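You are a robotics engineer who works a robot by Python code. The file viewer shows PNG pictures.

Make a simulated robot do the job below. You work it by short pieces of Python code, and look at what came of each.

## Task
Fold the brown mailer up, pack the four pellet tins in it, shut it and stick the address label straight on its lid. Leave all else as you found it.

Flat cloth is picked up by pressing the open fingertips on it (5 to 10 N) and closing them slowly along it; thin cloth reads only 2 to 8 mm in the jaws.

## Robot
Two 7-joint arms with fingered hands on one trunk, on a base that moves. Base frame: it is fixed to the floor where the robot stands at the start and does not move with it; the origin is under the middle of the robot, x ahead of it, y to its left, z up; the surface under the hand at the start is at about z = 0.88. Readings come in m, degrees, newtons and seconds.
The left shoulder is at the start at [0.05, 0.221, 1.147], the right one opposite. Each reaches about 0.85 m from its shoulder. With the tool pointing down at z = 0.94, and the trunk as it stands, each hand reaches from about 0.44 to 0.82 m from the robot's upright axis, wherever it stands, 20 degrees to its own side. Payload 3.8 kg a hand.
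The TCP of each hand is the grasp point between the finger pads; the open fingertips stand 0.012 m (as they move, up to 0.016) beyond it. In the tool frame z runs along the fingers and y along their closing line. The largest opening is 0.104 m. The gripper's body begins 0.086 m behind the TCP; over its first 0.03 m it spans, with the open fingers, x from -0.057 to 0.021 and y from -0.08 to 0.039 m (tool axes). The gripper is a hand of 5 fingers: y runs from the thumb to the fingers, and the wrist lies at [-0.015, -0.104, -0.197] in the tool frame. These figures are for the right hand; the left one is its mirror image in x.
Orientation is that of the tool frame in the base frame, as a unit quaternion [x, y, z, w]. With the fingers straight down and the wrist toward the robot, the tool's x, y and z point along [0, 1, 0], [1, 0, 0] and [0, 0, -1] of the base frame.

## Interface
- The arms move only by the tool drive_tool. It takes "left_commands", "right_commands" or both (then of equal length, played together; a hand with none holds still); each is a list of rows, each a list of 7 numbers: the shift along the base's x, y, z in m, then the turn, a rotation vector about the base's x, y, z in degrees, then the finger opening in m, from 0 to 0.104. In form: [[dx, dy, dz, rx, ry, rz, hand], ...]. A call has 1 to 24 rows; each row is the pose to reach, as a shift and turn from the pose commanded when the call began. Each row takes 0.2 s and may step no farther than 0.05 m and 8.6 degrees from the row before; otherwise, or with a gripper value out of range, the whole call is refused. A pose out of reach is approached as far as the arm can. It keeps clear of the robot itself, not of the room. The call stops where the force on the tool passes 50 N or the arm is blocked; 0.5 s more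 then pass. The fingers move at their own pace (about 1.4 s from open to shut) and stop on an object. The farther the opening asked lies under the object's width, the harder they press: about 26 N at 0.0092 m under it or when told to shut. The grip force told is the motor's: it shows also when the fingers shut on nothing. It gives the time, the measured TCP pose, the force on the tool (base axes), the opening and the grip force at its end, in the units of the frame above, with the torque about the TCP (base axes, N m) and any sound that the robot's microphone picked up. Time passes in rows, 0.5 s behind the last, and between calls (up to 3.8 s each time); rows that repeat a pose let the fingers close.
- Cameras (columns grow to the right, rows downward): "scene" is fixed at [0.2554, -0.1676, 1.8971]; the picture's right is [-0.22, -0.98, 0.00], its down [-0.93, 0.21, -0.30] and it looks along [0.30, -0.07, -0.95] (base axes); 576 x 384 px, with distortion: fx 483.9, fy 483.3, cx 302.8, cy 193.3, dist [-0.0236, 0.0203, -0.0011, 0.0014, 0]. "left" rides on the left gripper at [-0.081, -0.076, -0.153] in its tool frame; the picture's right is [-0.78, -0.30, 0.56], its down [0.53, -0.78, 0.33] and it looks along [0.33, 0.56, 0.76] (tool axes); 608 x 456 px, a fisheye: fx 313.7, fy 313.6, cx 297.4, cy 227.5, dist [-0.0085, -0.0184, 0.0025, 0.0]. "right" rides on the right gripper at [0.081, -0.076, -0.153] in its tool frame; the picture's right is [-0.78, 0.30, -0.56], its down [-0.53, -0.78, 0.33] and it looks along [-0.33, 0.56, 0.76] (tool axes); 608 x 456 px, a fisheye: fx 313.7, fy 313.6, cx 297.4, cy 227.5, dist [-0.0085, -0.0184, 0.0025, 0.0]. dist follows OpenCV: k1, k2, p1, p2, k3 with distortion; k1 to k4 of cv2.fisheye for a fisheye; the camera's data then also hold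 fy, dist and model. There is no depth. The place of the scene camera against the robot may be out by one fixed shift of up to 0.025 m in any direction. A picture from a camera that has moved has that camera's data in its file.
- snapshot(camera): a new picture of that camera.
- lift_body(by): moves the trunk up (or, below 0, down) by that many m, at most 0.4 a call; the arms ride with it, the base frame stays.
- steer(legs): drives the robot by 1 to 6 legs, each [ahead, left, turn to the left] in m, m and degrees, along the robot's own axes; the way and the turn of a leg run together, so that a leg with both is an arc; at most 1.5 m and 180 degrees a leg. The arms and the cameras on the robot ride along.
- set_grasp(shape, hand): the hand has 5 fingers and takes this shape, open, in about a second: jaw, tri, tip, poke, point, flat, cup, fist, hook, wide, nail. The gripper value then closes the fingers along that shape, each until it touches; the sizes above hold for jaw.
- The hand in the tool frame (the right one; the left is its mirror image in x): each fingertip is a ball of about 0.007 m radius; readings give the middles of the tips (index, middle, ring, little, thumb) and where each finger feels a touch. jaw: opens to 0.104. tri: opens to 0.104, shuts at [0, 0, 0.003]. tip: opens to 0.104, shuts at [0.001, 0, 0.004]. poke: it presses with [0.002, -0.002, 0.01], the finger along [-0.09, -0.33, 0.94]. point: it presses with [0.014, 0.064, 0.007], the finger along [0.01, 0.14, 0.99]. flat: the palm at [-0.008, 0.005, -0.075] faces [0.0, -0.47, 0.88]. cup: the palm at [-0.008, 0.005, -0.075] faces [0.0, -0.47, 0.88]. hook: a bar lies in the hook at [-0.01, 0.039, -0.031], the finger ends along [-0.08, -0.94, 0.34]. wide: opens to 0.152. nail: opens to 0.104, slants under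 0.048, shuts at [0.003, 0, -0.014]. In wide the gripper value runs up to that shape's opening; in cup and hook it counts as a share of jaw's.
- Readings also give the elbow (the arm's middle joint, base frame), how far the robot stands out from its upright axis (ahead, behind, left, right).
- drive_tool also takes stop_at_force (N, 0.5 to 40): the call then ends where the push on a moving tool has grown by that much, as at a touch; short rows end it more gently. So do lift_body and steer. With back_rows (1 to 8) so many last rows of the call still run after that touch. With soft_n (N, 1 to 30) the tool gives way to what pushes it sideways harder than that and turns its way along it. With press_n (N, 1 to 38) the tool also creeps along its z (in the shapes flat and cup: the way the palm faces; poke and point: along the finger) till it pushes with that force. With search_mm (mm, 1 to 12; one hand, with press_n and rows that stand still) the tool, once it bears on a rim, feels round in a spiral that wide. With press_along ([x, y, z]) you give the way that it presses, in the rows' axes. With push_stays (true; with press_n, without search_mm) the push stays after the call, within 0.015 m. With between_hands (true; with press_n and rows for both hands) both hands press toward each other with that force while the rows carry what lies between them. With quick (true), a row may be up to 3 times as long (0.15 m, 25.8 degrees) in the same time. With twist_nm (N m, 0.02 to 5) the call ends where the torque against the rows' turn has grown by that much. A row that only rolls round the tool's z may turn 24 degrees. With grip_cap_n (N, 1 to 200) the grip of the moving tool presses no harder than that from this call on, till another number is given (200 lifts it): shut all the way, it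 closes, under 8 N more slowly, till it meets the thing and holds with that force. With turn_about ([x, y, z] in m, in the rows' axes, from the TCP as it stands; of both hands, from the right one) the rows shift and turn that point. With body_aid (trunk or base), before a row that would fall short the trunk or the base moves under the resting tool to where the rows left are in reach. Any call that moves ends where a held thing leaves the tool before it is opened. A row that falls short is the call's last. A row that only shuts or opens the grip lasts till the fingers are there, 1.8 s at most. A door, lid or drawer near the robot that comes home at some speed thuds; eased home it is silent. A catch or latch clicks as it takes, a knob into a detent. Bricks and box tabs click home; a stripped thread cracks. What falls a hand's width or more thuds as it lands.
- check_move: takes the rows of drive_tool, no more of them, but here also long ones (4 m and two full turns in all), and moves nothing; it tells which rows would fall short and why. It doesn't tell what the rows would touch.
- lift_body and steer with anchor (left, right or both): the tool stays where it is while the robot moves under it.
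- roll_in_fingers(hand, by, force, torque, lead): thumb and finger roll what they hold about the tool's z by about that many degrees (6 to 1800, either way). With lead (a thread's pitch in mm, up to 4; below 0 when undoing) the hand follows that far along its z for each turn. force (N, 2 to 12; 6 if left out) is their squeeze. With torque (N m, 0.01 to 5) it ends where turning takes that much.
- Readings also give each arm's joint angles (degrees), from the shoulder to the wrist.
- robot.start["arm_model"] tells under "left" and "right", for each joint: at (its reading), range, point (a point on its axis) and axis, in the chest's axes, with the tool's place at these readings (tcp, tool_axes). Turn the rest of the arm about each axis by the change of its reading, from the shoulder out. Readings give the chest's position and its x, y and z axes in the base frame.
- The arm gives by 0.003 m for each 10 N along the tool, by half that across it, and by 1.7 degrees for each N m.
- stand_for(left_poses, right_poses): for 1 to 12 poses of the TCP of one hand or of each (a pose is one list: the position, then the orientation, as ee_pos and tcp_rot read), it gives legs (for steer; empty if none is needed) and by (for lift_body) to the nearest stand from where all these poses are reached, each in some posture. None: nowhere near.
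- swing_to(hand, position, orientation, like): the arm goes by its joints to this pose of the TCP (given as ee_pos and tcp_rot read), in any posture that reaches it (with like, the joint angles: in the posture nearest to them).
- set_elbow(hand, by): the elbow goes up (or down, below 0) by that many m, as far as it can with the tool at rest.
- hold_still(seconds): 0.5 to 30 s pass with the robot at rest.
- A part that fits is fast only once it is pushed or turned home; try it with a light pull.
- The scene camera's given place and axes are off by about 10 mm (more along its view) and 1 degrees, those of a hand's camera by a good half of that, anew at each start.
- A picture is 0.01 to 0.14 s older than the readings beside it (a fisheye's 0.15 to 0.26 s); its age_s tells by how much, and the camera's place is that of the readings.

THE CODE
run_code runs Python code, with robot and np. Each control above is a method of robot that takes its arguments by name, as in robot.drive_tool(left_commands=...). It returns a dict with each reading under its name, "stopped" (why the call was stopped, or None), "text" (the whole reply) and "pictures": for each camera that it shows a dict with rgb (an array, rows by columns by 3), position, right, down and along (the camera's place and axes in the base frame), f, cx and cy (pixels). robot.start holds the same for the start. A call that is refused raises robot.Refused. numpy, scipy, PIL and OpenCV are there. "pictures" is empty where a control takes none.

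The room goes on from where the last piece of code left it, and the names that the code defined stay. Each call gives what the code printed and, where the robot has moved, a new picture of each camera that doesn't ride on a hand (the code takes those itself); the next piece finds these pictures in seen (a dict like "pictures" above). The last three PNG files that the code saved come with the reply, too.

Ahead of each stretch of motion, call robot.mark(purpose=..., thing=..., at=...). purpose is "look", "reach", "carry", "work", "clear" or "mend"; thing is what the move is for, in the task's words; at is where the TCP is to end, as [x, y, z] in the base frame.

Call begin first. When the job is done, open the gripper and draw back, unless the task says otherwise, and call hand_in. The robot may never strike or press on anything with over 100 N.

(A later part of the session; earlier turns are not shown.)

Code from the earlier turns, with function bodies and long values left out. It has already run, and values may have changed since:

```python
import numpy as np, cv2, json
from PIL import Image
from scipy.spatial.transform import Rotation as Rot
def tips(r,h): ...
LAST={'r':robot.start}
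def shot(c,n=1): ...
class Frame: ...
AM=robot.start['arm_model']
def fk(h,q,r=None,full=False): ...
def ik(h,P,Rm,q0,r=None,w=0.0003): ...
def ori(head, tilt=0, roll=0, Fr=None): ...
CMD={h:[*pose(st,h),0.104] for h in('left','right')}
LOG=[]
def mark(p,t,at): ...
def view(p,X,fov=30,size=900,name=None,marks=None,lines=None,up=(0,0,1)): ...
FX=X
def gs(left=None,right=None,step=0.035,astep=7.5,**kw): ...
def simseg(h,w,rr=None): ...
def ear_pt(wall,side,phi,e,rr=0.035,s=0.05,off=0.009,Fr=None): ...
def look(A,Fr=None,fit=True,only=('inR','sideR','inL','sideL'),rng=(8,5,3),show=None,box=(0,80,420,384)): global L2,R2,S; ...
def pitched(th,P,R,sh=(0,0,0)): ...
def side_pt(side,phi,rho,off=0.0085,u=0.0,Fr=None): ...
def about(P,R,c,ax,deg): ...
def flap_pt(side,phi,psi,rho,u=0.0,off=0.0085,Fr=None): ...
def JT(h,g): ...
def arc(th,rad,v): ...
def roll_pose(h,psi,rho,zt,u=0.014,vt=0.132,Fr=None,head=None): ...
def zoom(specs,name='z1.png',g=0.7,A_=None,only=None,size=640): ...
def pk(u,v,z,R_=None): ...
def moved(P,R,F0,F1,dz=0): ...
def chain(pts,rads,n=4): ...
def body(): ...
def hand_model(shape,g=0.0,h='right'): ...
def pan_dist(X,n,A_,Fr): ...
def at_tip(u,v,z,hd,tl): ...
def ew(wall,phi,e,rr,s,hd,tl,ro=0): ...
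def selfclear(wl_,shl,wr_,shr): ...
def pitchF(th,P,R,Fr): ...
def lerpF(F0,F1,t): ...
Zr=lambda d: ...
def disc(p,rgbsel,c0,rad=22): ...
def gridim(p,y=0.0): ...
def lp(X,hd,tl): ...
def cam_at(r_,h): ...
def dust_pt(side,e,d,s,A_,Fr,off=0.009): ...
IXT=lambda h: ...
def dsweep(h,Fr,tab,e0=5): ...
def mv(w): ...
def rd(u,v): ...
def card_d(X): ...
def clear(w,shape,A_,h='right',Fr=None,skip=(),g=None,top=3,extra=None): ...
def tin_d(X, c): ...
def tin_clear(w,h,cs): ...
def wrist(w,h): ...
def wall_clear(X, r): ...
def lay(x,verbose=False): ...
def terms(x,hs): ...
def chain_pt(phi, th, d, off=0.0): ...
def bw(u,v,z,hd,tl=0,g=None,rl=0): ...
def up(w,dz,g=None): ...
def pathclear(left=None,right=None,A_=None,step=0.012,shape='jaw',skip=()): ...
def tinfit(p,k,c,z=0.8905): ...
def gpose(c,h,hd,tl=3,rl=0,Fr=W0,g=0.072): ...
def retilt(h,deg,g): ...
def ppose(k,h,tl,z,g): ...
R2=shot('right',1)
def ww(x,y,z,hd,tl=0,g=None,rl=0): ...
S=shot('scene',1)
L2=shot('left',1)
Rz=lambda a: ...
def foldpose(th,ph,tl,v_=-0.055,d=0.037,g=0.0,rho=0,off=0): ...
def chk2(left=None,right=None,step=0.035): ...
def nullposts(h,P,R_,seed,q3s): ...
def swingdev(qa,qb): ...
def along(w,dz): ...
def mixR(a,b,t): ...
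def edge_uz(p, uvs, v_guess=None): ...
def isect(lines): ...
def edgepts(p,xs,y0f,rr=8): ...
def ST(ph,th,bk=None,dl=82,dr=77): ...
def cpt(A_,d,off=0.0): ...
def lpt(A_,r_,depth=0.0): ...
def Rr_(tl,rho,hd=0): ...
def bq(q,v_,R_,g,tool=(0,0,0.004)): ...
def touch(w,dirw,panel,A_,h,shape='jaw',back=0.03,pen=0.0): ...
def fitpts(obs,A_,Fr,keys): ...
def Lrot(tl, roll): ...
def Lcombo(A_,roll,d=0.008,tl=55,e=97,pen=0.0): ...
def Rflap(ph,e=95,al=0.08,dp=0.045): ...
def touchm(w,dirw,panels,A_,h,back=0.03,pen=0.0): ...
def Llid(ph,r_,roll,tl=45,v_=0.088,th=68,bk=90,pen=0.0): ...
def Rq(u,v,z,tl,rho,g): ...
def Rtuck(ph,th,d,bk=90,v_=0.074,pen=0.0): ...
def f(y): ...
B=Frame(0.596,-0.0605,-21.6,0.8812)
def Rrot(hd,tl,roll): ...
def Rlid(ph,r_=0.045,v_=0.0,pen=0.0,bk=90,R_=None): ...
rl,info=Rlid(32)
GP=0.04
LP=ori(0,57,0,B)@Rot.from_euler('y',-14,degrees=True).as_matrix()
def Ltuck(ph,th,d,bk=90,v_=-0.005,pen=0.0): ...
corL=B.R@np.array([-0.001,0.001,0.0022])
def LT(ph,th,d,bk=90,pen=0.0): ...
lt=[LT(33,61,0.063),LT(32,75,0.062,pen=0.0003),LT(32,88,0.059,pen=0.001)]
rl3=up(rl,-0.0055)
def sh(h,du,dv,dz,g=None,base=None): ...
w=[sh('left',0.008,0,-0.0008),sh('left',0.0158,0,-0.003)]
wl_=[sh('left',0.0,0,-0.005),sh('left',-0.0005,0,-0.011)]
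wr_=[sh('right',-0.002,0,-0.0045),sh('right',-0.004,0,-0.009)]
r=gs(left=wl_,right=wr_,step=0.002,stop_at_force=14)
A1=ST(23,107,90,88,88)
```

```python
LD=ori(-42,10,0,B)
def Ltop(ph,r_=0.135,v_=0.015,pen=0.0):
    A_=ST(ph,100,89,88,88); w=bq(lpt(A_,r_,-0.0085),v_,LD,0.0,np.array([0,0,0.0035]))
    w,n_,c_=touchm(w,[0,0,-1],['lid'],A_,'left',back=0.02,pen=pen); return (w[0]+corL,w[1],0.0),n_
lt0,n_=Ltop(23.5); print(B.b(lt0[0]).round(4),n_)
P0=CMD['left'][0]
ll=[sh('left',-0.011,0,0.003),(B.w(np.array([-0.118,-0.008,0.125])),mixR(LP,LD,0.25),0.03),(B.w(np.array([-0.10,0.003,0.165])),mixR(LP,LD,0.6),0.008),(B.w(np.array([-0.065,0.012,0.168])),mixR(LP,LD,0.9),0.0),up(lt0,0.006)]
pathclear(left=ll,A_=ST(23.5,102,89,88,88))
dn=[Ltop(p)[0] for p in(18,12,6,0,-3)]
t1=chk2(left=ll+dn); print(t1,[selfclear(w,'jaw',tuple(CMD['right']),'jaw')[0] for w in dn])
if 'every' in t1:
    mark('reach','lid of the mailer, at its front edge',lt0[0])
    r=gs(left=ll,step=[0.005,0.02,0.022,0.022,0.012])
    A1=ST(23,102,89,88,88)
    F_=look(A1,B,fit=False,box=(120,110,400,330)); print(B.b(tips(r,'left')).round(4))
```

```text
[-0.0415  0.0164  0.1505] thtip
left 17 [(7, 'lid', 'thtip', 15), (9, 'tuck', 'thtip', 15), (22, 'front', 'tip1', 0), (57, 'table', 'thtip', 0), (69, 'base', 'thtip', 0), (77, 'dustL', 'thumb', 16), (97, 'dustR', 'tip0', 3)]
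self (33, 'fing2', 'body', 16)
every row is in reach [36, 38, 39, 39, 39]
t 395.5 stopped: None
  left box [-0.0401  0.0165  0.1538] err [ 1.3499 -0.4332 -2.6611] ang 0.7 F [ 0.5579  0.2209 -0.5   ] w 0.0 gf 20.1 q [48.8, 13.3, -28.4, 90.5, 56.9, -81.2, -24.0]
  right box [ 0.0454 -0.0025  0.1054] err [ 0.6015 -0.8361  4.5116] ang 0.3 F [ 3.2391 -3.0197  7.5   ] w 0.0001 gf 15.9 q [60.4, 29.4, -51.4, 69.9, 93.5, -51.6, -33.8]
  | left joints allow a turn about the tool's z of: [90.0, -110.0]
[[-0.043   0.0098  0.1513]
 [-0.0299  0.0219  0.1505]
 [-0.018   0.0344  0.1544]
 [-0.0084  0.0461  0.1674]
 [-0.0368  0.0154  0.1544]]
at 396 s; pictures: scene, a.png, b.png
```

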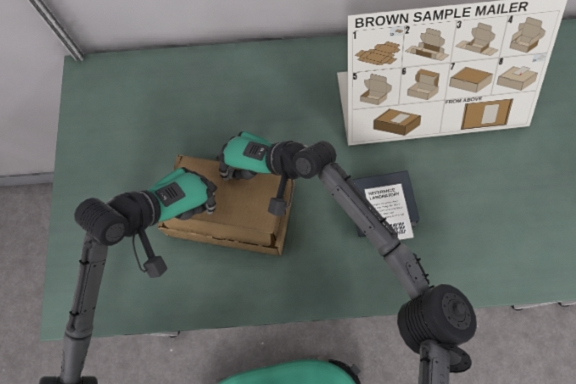

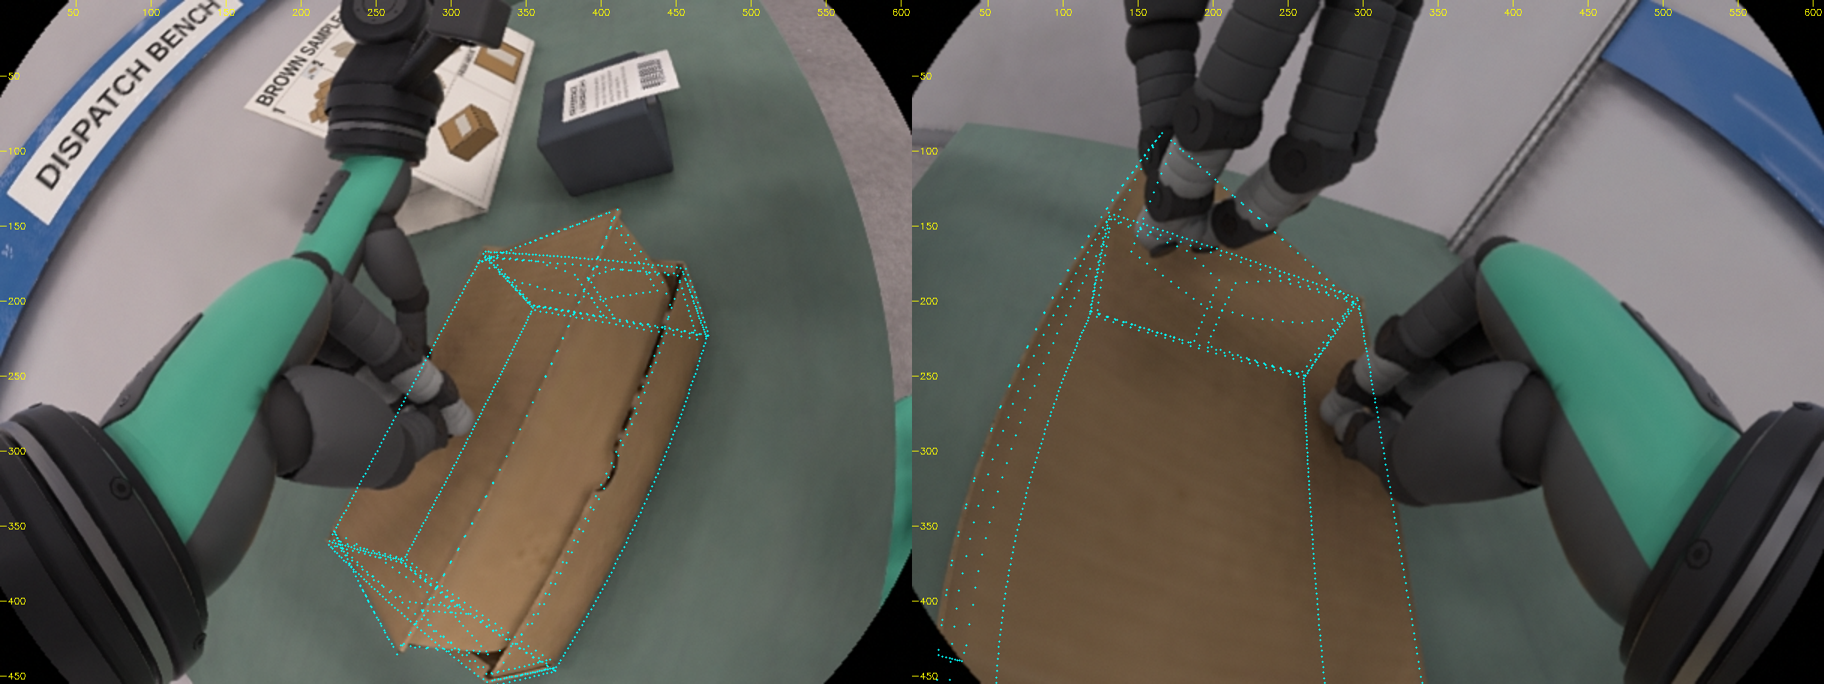

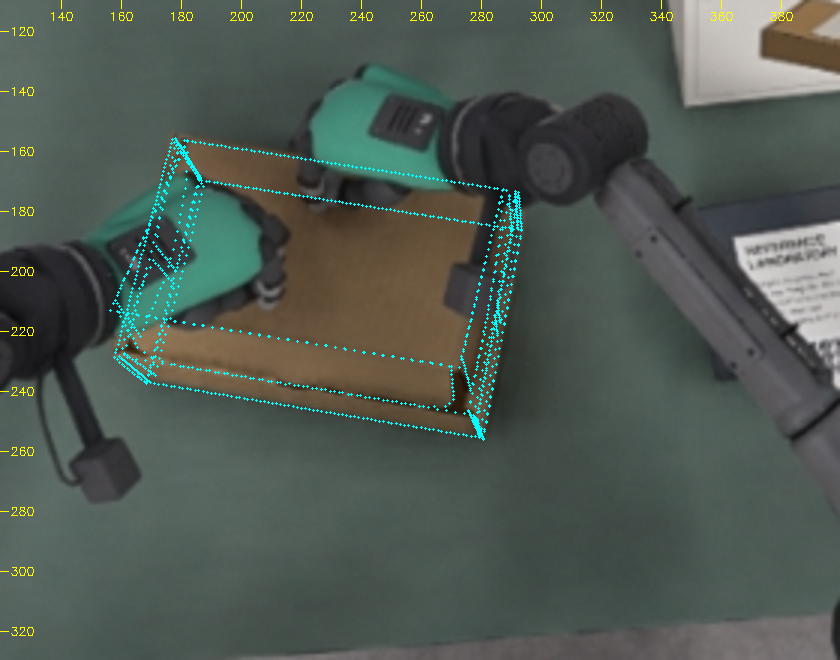

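```python
A=ST(23,100,89,88,88)
Bn=look(A,B,fit=False)
Image.fromarray(S['rgb']).resize((1152,768),Image.LANCZOS).save('c.png')
print(B.__dict__)
print([np.round(B.l(w[0]),4) if hasattr(B,'l') else w[0] for w in dn])
print([k for k in dir(B) if not k.startswith('_')])
print({k:np.round(v,4) for k,v in FX.items()})
```

```text
{'o': array([ 0.596 , -0.0605,  0.8812]), 'yaw': -21.6, 'R': array([[ 0.9298,  0.3681,  0.    ],
       [-0.3681,  0.9298, -0.    ],
       [-0.    ,  0.    ,  1.    ]])}
[array([ 0.5585, -0.028 ,  1.019 ]), array([ 0.5543, -0.0263,  1.0048]), array([ 0.5514, -0.0252,  0.9906]), array([ 0.5499, -0.0246,  0.9757]), array([ 0.5496, -0.0245,  0.9683])]
['R', 'b', 'o', 'w', 'yaw']
{'card': array([ 0.6936, -0.346 ,  0.8833]), 'labFL': array([ 0.5626, -0.343 ,  0.9552]), 'labNL': array([ 0.4475, -0.3372,  0.9549]), 'labFR': array([ 0.5591, -0.4201,  0.9541]), 'labNR': array([ 0.4448, -0.4146,  0.9524]), 'red': array([ 0.7871, -0.2797,  0.8905]), 'green': array([ 0.6828, -0.2862,  0.8908])}
at 398 s; pictures: a.png, b.png, c.png
```

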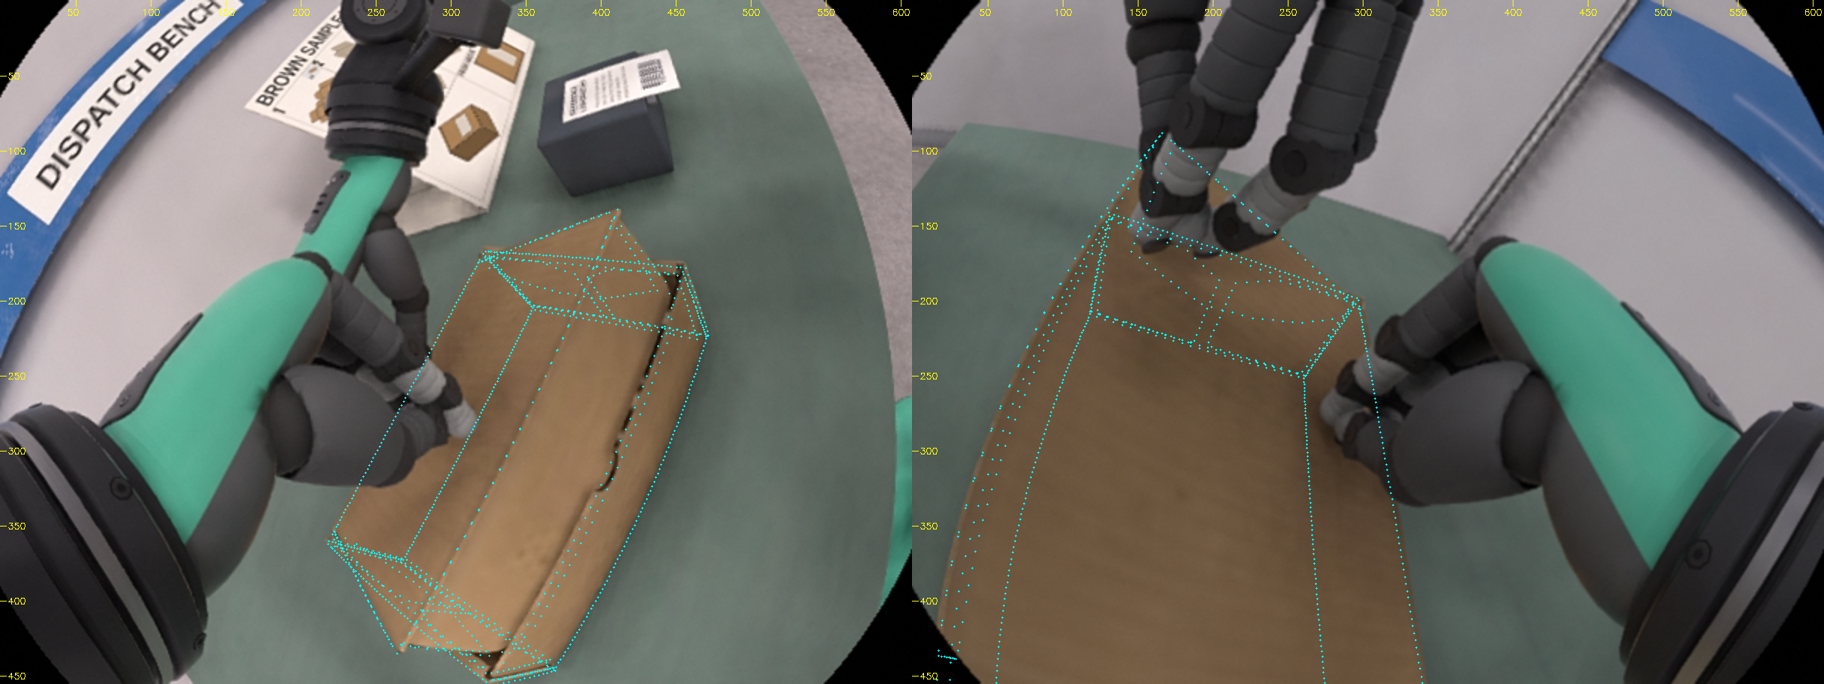

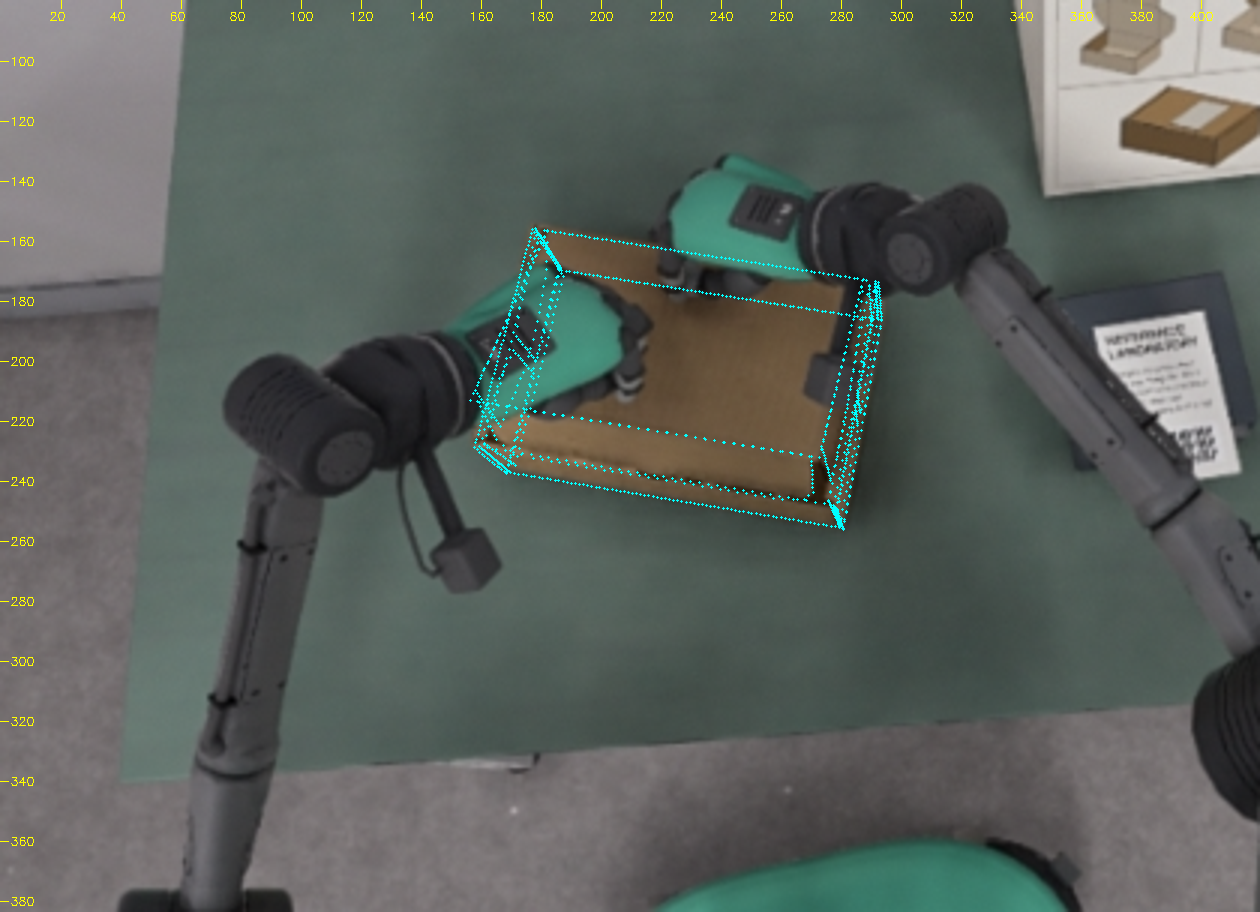

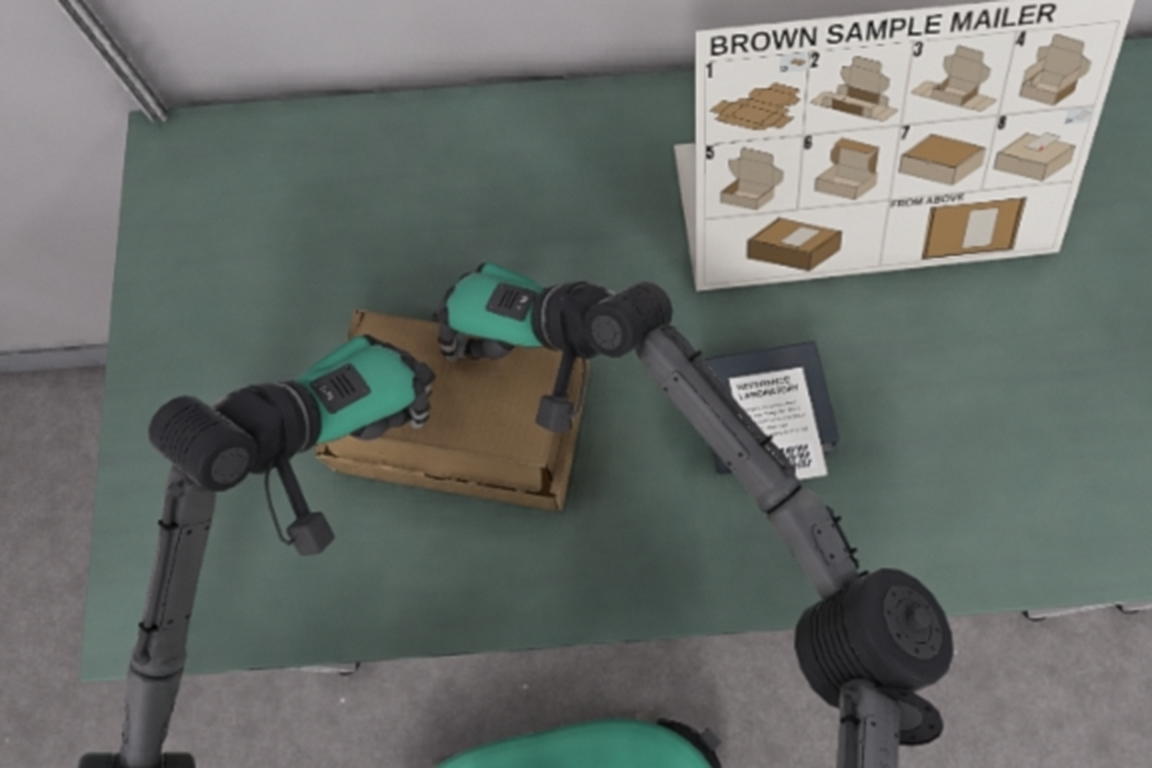

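```python
print([np.round(B.b(w[0]),4) for w in dn])
mark('work','lid of the brown mailer',dn[-1][0])
r=gs(left=dn,step=0.006,stop_at_force=13)
print(r['stopped'], r['text'][:200])
print(np.round(B.b(np.array(r['left_ee_pos'])),4), r['left_wrist_force'], r['right_wrist_force'], [l for l in r['text'].split('\n') if 'sound' in l or 'touch' in l])
A=ST(0,90,89,88,88)
Bn=look(A,B,fit=False)
```

```text
[array([-0.0469,  0.0164,  0.1378]), array([-0.0514,  0.0164,  0.1236]), array([-0.0545,  0.0164,  0.1094]), array([-0.0561,  0.0164,  0.0945]), array([-0.0564,  0.0164,  0.0871])]
t 401.9 stopped: None
  left box [-0.0549  0.0155  0.0873] err [ 1.0534 -1.3984  0.2421] ang 0.4 F [-1.3347  0.6546  6.    ] w 0.0 gf 20.0 q [40.2, 15.5, -29.6, 92.2, 55.5, -74.7, -27.9]
  right box [ 0.0445 -0.0016  0.1009] err [0.1015 0.2639 0.0116] ang 0.2 F [ 0.093   0.0368 -0.3   ] w 0.0001 gf 15.9 q [60.2, 29.2, -51.5, 69.7, 93.4, -51.5, -34.0]
  | left joints allow a turn about the tool's z of: [100.0, -120.0]
None t: 401.9
left_ee_pos: [0.5507, -0.0259, 0.9685]
left_tcp_rot: [0.97, 0.228, 0.018, 0.088]
left_wrist_force: [-1.0, 1.1, 6.0]
left_torque: [-0.02, -0.04, 0.0]
left_gripper_width: 0.0
left_gripper_force
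[-0.0549  0.0155  0.0873] [-1.0, 1.1, 6.0] [0.1, 0.0, -0.3] []
at 402 s; pictures: scene, a.png, b.png
```

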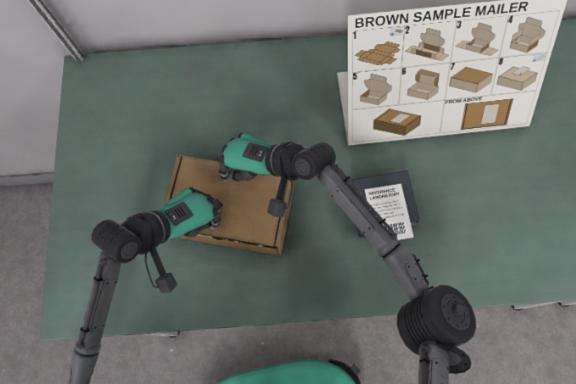

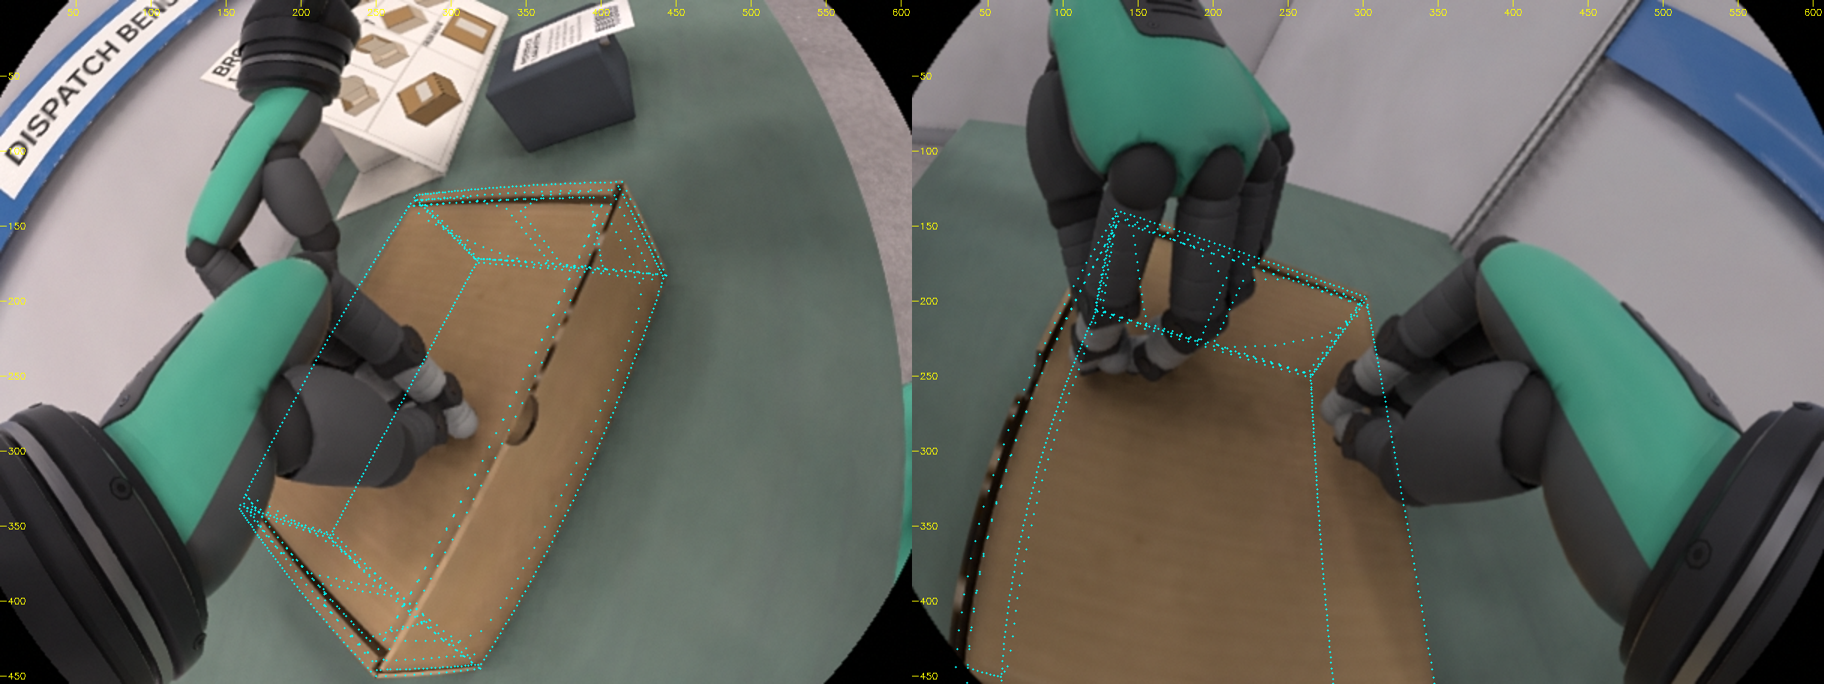

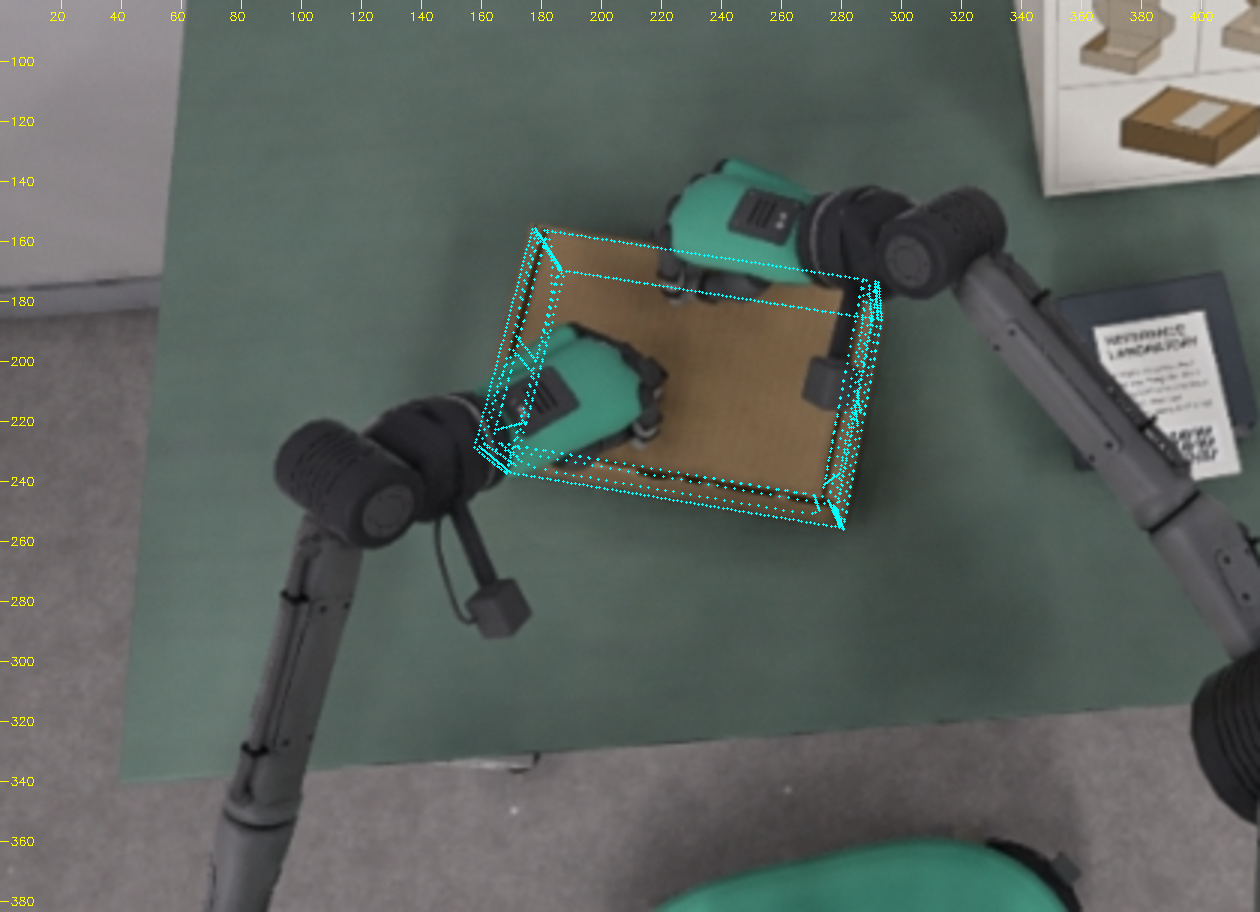

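```python
zoom([(L2,B.w(np.array([-0.078,0.0,0.078])),40),(L2,B.w(np.array([-0.07,-0.11,0.078])),30),(R2,B.w(np.array([-0.07,0.0,0.078])),50)],'z1.png')
S8=shot('scene',6)
im=Image.fromarray(S8['rgb']).crop((340,0,576,150)).resize((236*7,150*7),Image.LANCZOS); im.save('z2.png')
```

```text
at 402 s; pictures: z1.png, z2.png
```

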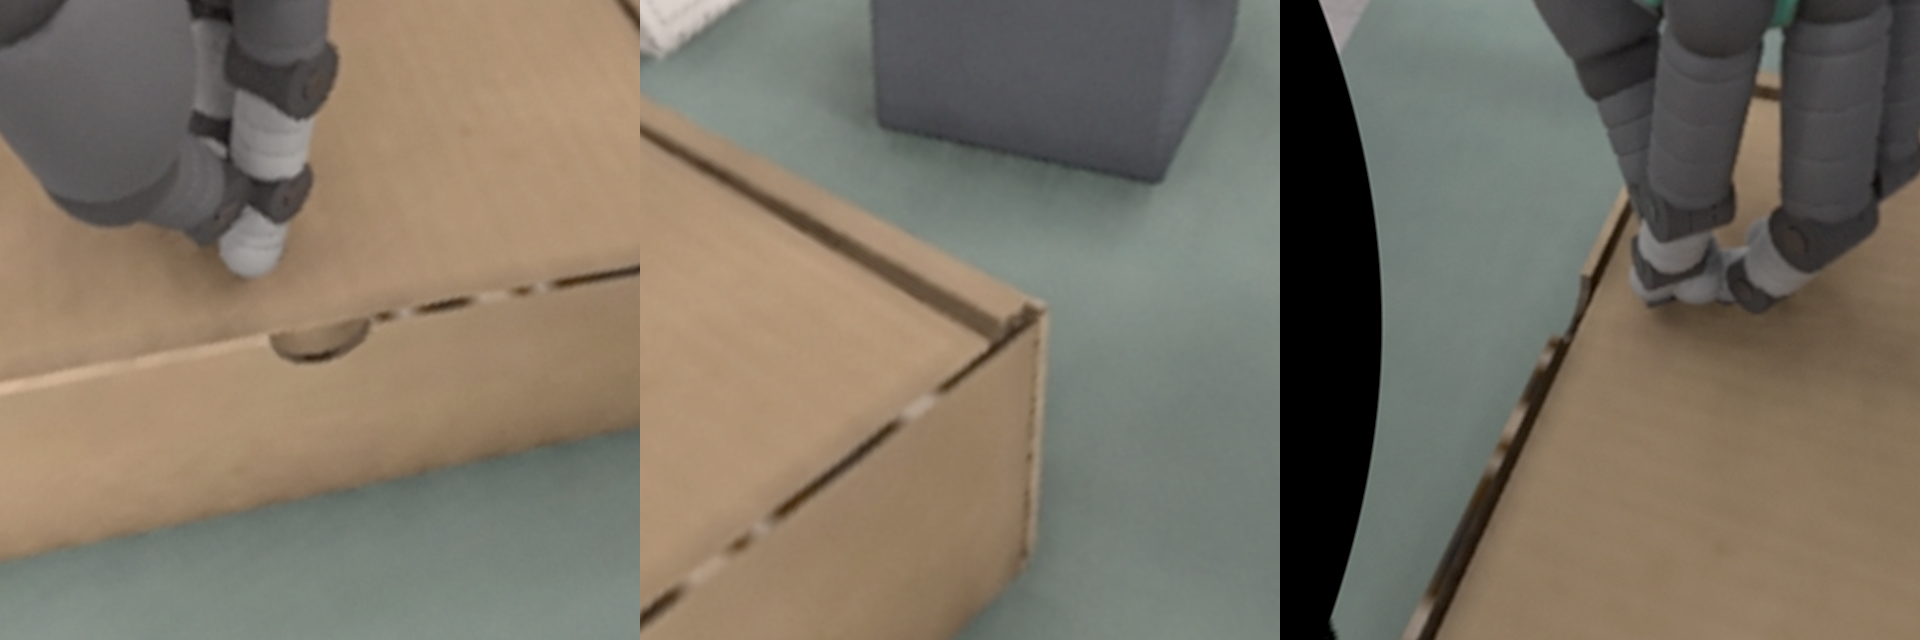

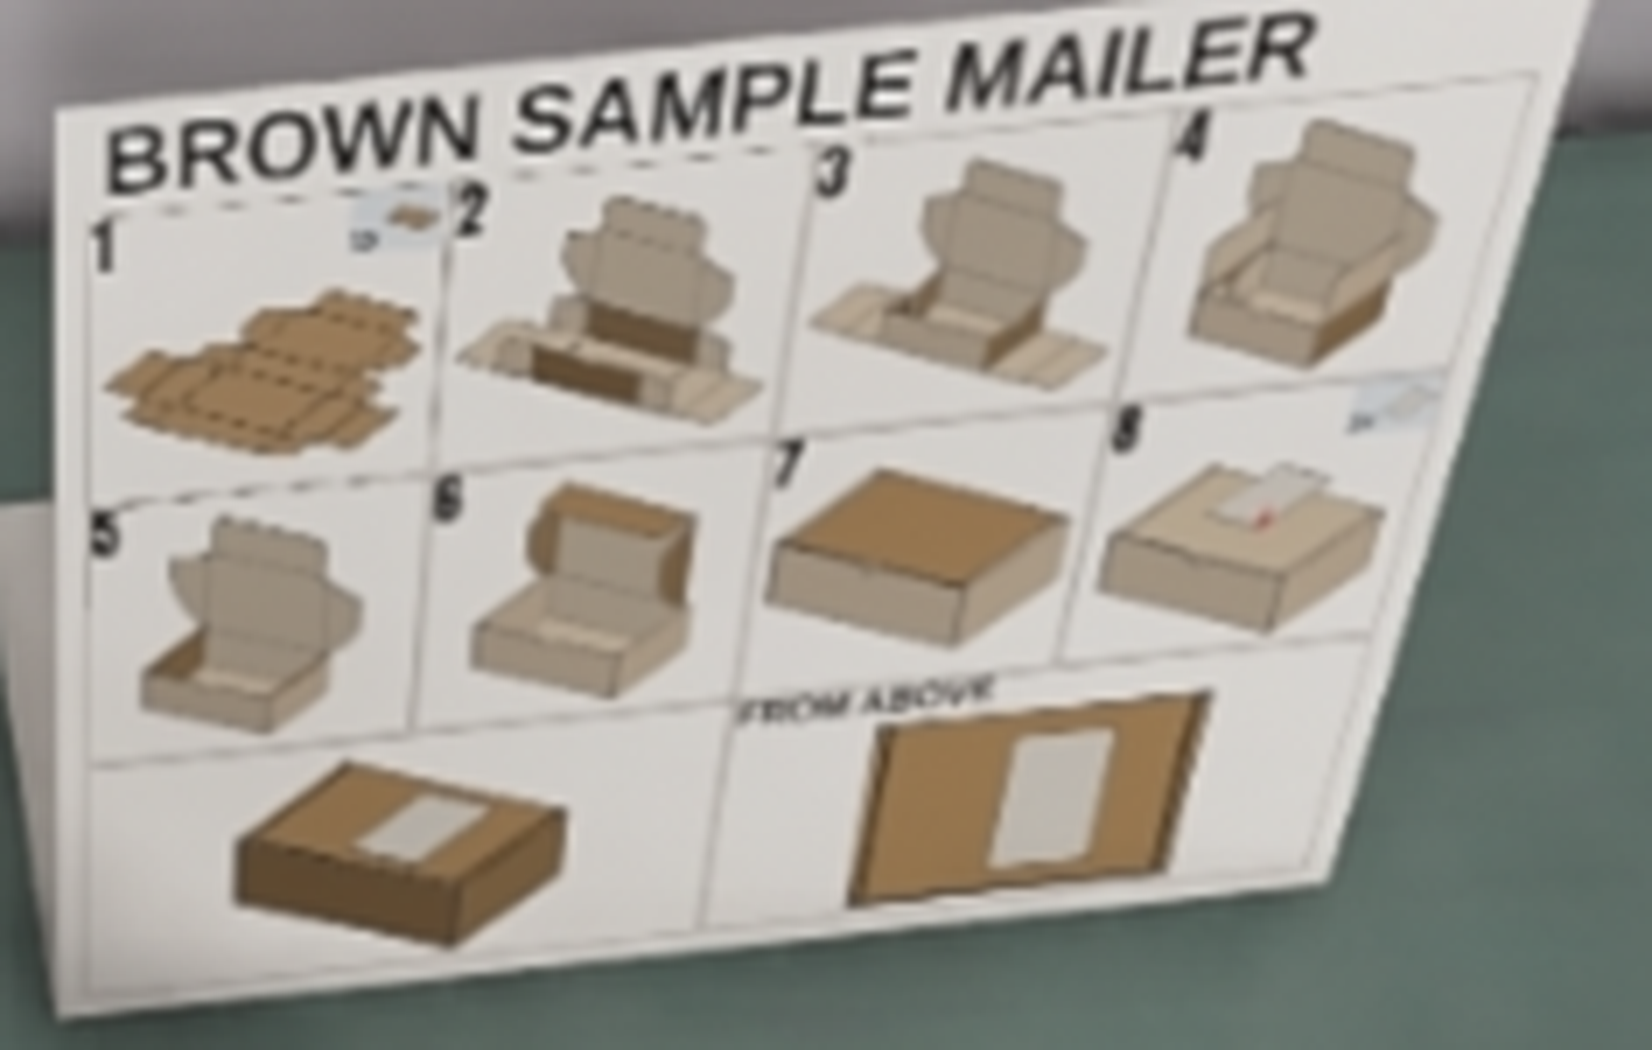

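```python
H=cv2.getPerspectiveTransform(np.float32([[878,727],[1215,690],[1165,872],[847,908]]),np.float32([[0.08,0.125],[0.08,-0.125],[-0.08,-0.125],[-0.08,0.125]]))
print(cv2.perspectiveTransform(np.float32([[[1017,737],[1115,728],[1087,857],[988,868]]]),H))
print({k:[j['range'] for j in v['joints']] if 'joints' in v else v for k,v in robot.start['arm_model'].items()})
```

```text
[[[ 0.0583  0.0181]
  [ 0.0567 -0.0556]
  [-0.0573 -0.0586]
  [-0.0571  0.0187]]]
{'left': {'at': [89.71, 18.75, -61.59, 117.09, 53.41, -115.17, 78.82], 'range': [[-66.0, 170.0], [-23.0, 147.0], [-147.0, 147.0], [2.0, 144.0], [-164.0, 164.0], [-115.0, 115.0], [-172.0, 172.0]], 'point': [[0.0397, 0.1522, 0.0002], [0.0397, 0.2212, 0.0002], [0.1227, 0.2494, -0.0002], [0.3247, 0.2905, 0.0129], [0.3348, 0.1945, 0.0637], [0.2952, -0.0035, 0.1584], [0.3342, -0.0035, 0.1196]], 'axis': [[0.0, -1.0, 0.0001], [0.0048, 0.0001, 1.0], [-0.9469, -0.3215, 0.0046], [0.1487, -0.4506, -0.8803], [0.1774, 0.8879, -0.4245], [-0.6925, -0.1939, -0.6949], [-0.7084, 0.0001, 0.7058]], 'slides': [False, False, False, False, False, False, False], 'tcp': [0.4264, -0.0185, -0.0222], 'tool_axes': [[0.0001, 1.0, 0.0], [0.99, 0.0, 0.141], [0.141, -0.0001, -0.99]]}, 'right': {'at': [21.57, 72.96, 44.93, 109.54, 81.12, -114.06, 7.84], 'range': [[-66.0, 170.0], [-23.0, 147.0], [-147.0, 147.0], [2.0, 144.0], [-164.0, 164.0], [-115.0, 115.0], [-172.0, 172.0]], 'point': [[0.0397, -0.1519, 0.0002], [0.0397, -0.221, 0.0003], [0.0492, -0.3047, -0.0236], [0.0833, -0.5063, -0.053], [0.1271, -0.5219, 0.0456], [0.2052, -0.494, 0.2527], [0.2442, -0.4941, 0.2138]], 'axis': [[0.0, -1.0, 0.0001], [-0.9299, 0.0, -0.3679], [0.1078, -0.9561, -0.2724], [-0.9058, -0.2074, 0.3695], [0.3502, 0.1249, 0.9283], [0.0959, -0.9906, 0.097], [0.708, -0.0006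, -0.7062]], 'slides': [False, False, False, False, False, False, False], 'tcp': [0.3363, -0.4792, 0.072], 'tool_axes': [[0.0004, 1.0, -0.0004], [0.9901, -0.0004, 0.1405], [0.1405, -0.0005, -0.9901]]}}
at 402 s; pictures: none, as the robot has not moved
```

```python
print(np.round(Rr_(20,0,0),3), np.round(Rr_(0,20,0),3))
Lc=np.mean([FX[k] for k in ('labFL','labFR','labNL','labNR')],0); print(Lc)
L2=shot('left',4); S=shot('scene',4)
V1=view(L2,Lc+[0,0,-0.02],fov=32,size=800,marks=np.array([FX[k] for k in ('labFL','labFR','labNL','labNR')]))
V2=view(S,Lc,fov=14,size=800,up=(1,0,0),marks=np.array([FX[k] for k in ('labFL','labFR','labNL','labNR')]))
Image.fromarray(np.hstack([V1['im'],V2['im']])).save('z1.png')
```

```text
[[ 0.368  0.874  0.318]
 [ 0.93  -0.346 -0.126]
 [ 0.     0.342 -0.94 ]] [[ 0.346  0.93   0.126]
 [ 0.874 -0.368  0.318]
 [ 0.342  0.    -0.94 ]]
[ 0.5035 -0.3787  0.9542]
at 402 s; pictures: z1.png
```

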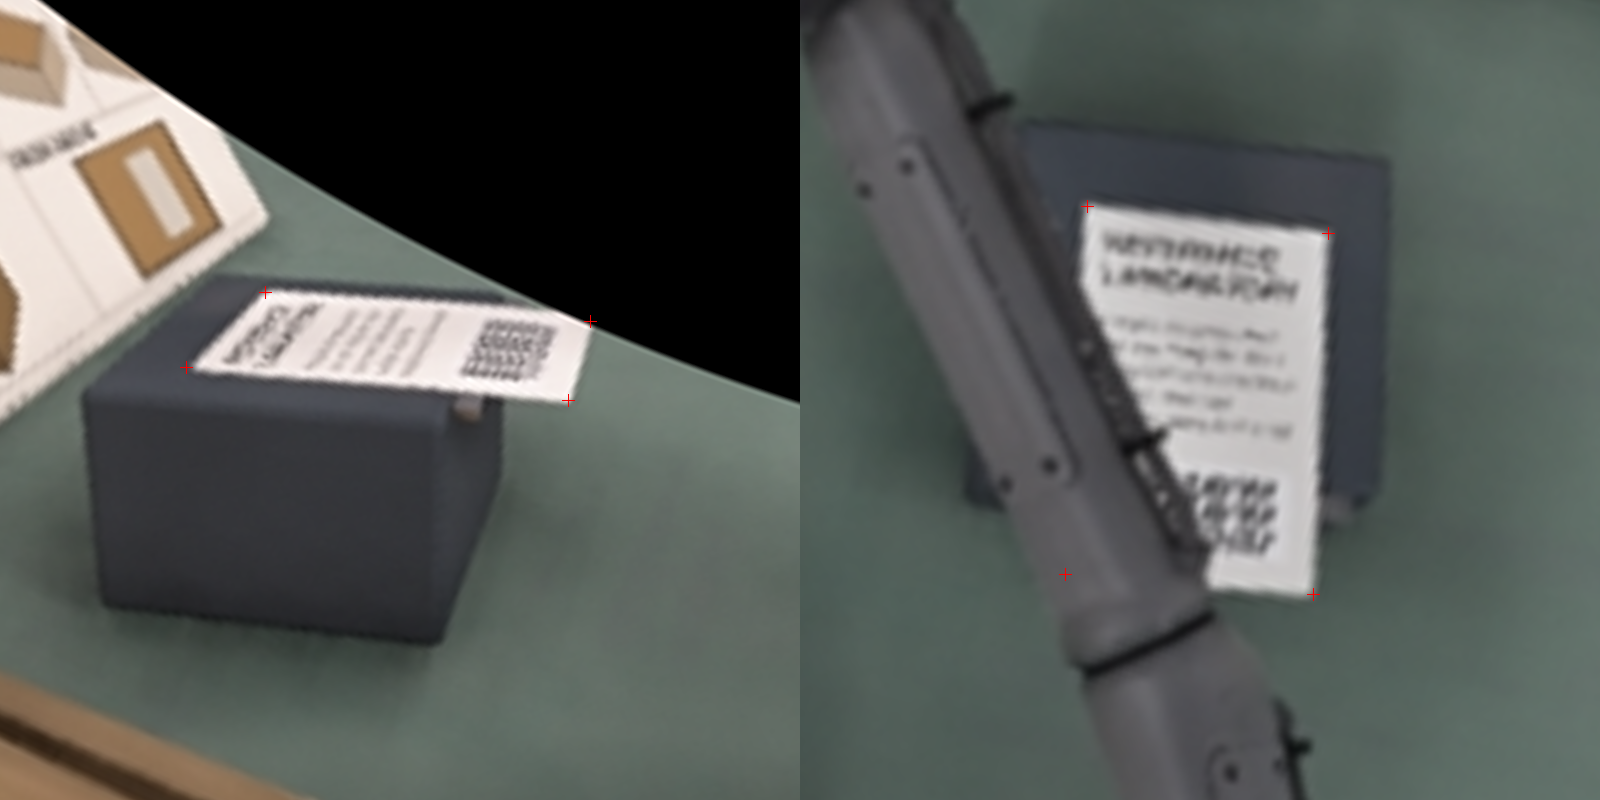

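```python
print({(r_['right_shape'],r_['left_shape']) for r_ in LOG})
nl=(FX['labNL']+FX['labNR'])/2; fl=(FX['labFL']+FX['labFR'])/2
hdl=np.degrees(np.arctan2(*(fl-nl)[[1,0]])); print(nl,fl,hdl,np.linalg.norm(fl-nl))
LF=Frame(nl[0],nl[1],hdl,0.954)
print(LF.o)
def Rp(Fr,a,rho,hd=0): return ori(hd,90-a,0,Fr)@Rot.from_euler('y',rho,degrees=True).as_matrix()
q0=LAST['r']['right_joint angles']
for a in (15,22,30):
  for rho in (0,15,30):
    P=LF.w(np.array([0.011,0,0])); R=Rp(LF,a,rho)
    q=np.array(q0)
    for t in np.linspace(0,1,9)[1:]:
        q,e,an=ik('right',CMD['right'][0]*(1-t)+P*t+np.array([0,0,0.06*np.sin(np.pi*t)]),mixR(CMD['right'][1],R,t),q)
    pts=fk('right',q,full=True)[2]
    P2=B.w(np.array([-0.046,-0.019,0.095])); R2_=Rp(B,a,rho); q2=q.copy()
    for t in np.linspace(0,1,7)[1:]:
        q2,e2,an2=ik('right',P*(1-t)+P2*t+np.array([0,0,0.04*np.sin(np.pi*t)]),mixR(R,R2_,t),q2)
    pts2=fk('right',q2,full=True)[2]
    print(a,rho,'zdir',R[:,2].round(2),q.round(0),'%.4f'%e,'elb',pts[3].round(2),'wr',pts[5].round(2),'|',q2.round(0),'%.4f'%e2,'elb',pts2[3].round(2),'wr',pts2[5].round(2))
```

```text
{('nail', 'flat'), ('jaw', 'flat'), ('poke', 'jaw'), ('flat', 'jaw'), ('jaw', 'jaw'), ('jaw', 'poke'), ('nail', 'jaw')}
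[ 0.4462 -0.3759  0.9537] [ 0.5609 -0.3816  0.9547] -2.84869704712172 0.1148716655318222
[ 0.4462 -0.3759  0.954 ]
15 0 zdir [ 0.96 -0.05 -0.26] [-30.  26.   8. 110.  33.  34.  -7.] 0.0000 elb [-0.08 -0.38  1.  ] wr [ 0.24 -0.38  0.9 ] | [ -4. -22. -22.  86.  34.  48. -65.] 0.0000 elb [ 0.04 -0.12  0.97] wr [0.34 0.   0.93]
15 15 zdir [ 0.94  0.21 -0.25] [ -16.   -2.   32.  104.  133.  -49. -112.] 0.0000 elb [-0.03 -0.25  0.95] wr [ 0.25 -0.43  0.9 ] | [ -12.  -22.   -8.  102.  151.  -23. -171.] 0.0152 elb [ 0.   -0.13  0.97] wr [ 0.33 -0.11  0.93]
15 30 zdir [ 0.86  0.46 -0.22] [ -13.   11.   30.   94.  140.  -58. -105.] 0.0000 elb [-0.01 -0.32  0.95] wr [ 0.27 -0.48  0.9 ] | [ -11.  -22.   -8.   98.  155.  -27. -171.] 0.0000 elb [ 0.01 -0.13  0.97] wr [ 0.33 -0.1   0.92]
22 0 zdir [ 0.93 -0.05 -0.37] [-32.  21.  13. 116.  28.  22.  -3.] 0.0000 elb [-0.09 -0.36  1.  ] wr [ 0.23 -0.38  0.93] | [ -5. -22. -24.  92.  47.  44. -77.] 0.0000 elb [ 0.03 -0.12  0.97] wr [0.33 0.01 0.95]
22 15 zdir [ 0.91  0.21 -0.36] [ -6.  84. -45. 109.  85.  67. -13.] 0.0000 elb [ 0.06 -0.53  1.18] wr [ 0.24 -0.43  0.93] | [ 19.  18. -58.  99.  97.  67. -80.] 0.0000 elb [ 0.14 -0.31  0.96] wr [ 0.32 -0.04  0.95]
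22 30 zdir [ 0.83  0.46 -0.32] [-17.  13.  29.  99. 136. -51. -97.] 0.0000 elb [-0.03 -0.33  0.96] wr [ 0.26 -0.48  0.92] | [ -12.  -22.  -10.  103.  158.  -17. -171.] 0.0000 elb [ 0.   -0.13  0.97] wr [ 0.33 -0.1   0.94]
30 0 zdir [ 0.86 -0.04 -0.5 ] [-32.  19.  16. 121.  20.   8.   5.] 0.0000 elb [-0.09 -0.35  1.  ] wr [ 0.23 -0.38  0.96] | [  -3.  -17.  -30.   97. -109.  -47.   84.] 0.0000 elb [ 0.04 -0.14  0.96] wr [0.33 0.01 0.98]
30 15 zdir [ 0.85  0.22 -0.48] [  1.  90. -53. 115.  93.  61. -14.] 0.0000 elb [ 0.06 -0.54  1.21] wr [ 0.24 -0.43  0.96] | [ 25.  22. -62. 104. 112.  72. -85.] 0.0000 elb [ 0.16 -0.33  0.98] wr [ 0.32 -0.04  0.98]
30 30 zdir [ 0.77  0.46 -0.43] [-21.  18.  28. 105. 131. -43. -87.] 0.0000 elb [-0.04 -0.35  0.97] wr [ 0.26 -0.48  0.95] | [ -5.   1. -27. 108.  84.  23. -77.] 0.0000 elb [ 0.03 -0.24  0.94] wr [ 0.33 -0.09  0.97]
at 402 s; pictures: none, as the robot has not moved
```

```python
def posts(h,P,R,sign,q3s=(30,10,-10,-30,-50,-70)):
    out=[]
    rg=np.array(AM[h]['range'])
    for q3 in q3s:
        best=None
        for q5 in (-120,-40,40,120):
            for q1,q2 in ((0,30),(20,70)):
                o=nullposts(h,P,R,[q1,q2,q3,100,q5,50*sign,-q5*0.7],[q3])
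                if o and np.sign(o[0][5])==sign: best=o[0]; break
            if best is not None: break
        if best is not None: out.append(best)
    return out
for a,rho in ((20,0),(20,20),(20,35),(30,35)):
    for nm_,P,R in (('disp',LF.w(np.array([0.011,0,0])),Rp(LF,a,rho)),('box',B.w(np.array([-0.046,-0.019,0.097])),Rp(B,a,rho))):
        print(a,rho,nm_)
        for q in posts('right',P,R,1):
            print('   ',q.round(0),fk('right',q,full=True)[2][3].round(2))
```

```text
20 0 disp
    [-19. -11.  30. 114. -55.  34.  61.] [-0.04 -0.21  0.96]
    [-32.  25.  10. 114.  36.  27. -10.] [-0.08 -0.38  1.  ]
    [-32.  61. -10. 114.  81.  55. -35.] [-0.02 -0.5   1.1 ]
    [-19.  75. -30. 114.  92.  68. -36.] [ 0.03 -0.52  1.14]
    [ -2.  79. -50. 114.  96.  73. -35.] [ 0.06 -0.53  1.16]
    [ 16.  81. -70. 114.  98.  77. -35.] [ 0.07 -0.53  1.17]
20 0 box
    [ -1. -15. -30.  91.  56.  51. -81.] [ 0.05 -0.16  0.95]
    [ 14.   3. -50.  91.  84.  71. -89.] [ 0.12 -0.24  0.95]
    [ 31.  13. -70.  91. 103.  88. -88.] [ 0.19 -0.29  0.98]
20 20 disp
    [-18.   6.  30. 105. -47.  45.  76.] [-0.04 -0.29  0.96]
    [-32.  40.  10. 105.  22.  37.  26.] [-0.06 -0.44  1.04]
    [-32.  69. -10. 105.  64.  56.  -0.] [ 0.01 -0.52  1.13]
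    [-18.  79. -30. 105.  74.  64.  -4.] [ 0.04 -0.53  1.16]
    [ -1.  83. -50. 105.  78.  68.  -5.] [ 0.06 -0.53  1.17]
    [ 17.  84. -70. 105.  80.  70.  -6.] [ 0.07 -0.53  1.18]
20 20 box
    [ -3.  -2. -30. 100.  61.  35. -66.] [ 0.04 -0.22  0.94]
    [ 12.  17. -50. 100.  88.  56. -74.] [ 0.11 -0.31  0.95]
    [ 29.  26. -70. 100. 103.  73. -72.] [ 0.17 -0.35  0.99]
20 35 disp
    [-13.  14.  30.  94. -44.  59.  84.] [-0.01 -0.33  0.96]
    [-24.  42.  10.  94.   3.  49.  53.] [-0.03 -0.44  1.03]
    [-24.  65. -10.  94.  41.  57.  29.] [ 0.01 -0.51  1.11]
    [-13.  76. -30.  94.  55.  65.  21.] [ 0.04 -0.53  1.14]
    [  3.  80. -50.  94.  61.  69.  18.] [ 0.06 -0.53  1.16]
    [ 20.  81. -70.  94.  65.  71.  17.] [ 0.07 -0.53  1.17]
20 35 box
    [-11. -18. -10. 102. -26.  20.  19.] [ 0.01 -0.15  0.96]
    [ -1.   9. -30. 102.  58.  28. -45.] [ 0.05 -0.28  0.94]
    [ 14.  26. -50. 102.  84.  46. -55.] [ 0.11 -0.35  0.97]
    [ 30.  34. -70. 102.  98.  61. -55.] [ 0.17 -0.39  1.01]
30 35 disp
    [-17.  16.  30. 101. -52.  51.  98.] [-0.03 -0.34  0.97]
    [-32.  53.  10. 101.  16.  39.  51.] [-0.03 -0.48  1.08]
    [-32.  80. -10. 101.  58.  54.  25.] [ 0.03 -0.53  1.17]
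    [-17.  85. -30. 101.  64.  59.  22.] [ 0.05 -0.54  1.19]
    [  2.  87. -50. 101.  67.  61.  21.] [ 0.06 -0.54  1.19]
    [ 21.  87. -70. 101.  68.  61.  20.] [ 0.07 -0.54  1.2 ]
30 35 box
    [-13. -22. -10. 108. -56.   8.  49.] [-0.   -0.13  0.97]
    [ -1.   9. -30. 108.  88.  25. -70.] [ 0.05 -0.28  0.94]
    [ 14.  27. -50. 108. 103.  46. -67.] [ 0.11 -0.36  0.97]
    [ 32.  36. -70. 108. 113.  61. -61.] [ 0.17 -0.4   1.02]
at 402 s; pictures: none, as the robot has not moved
```

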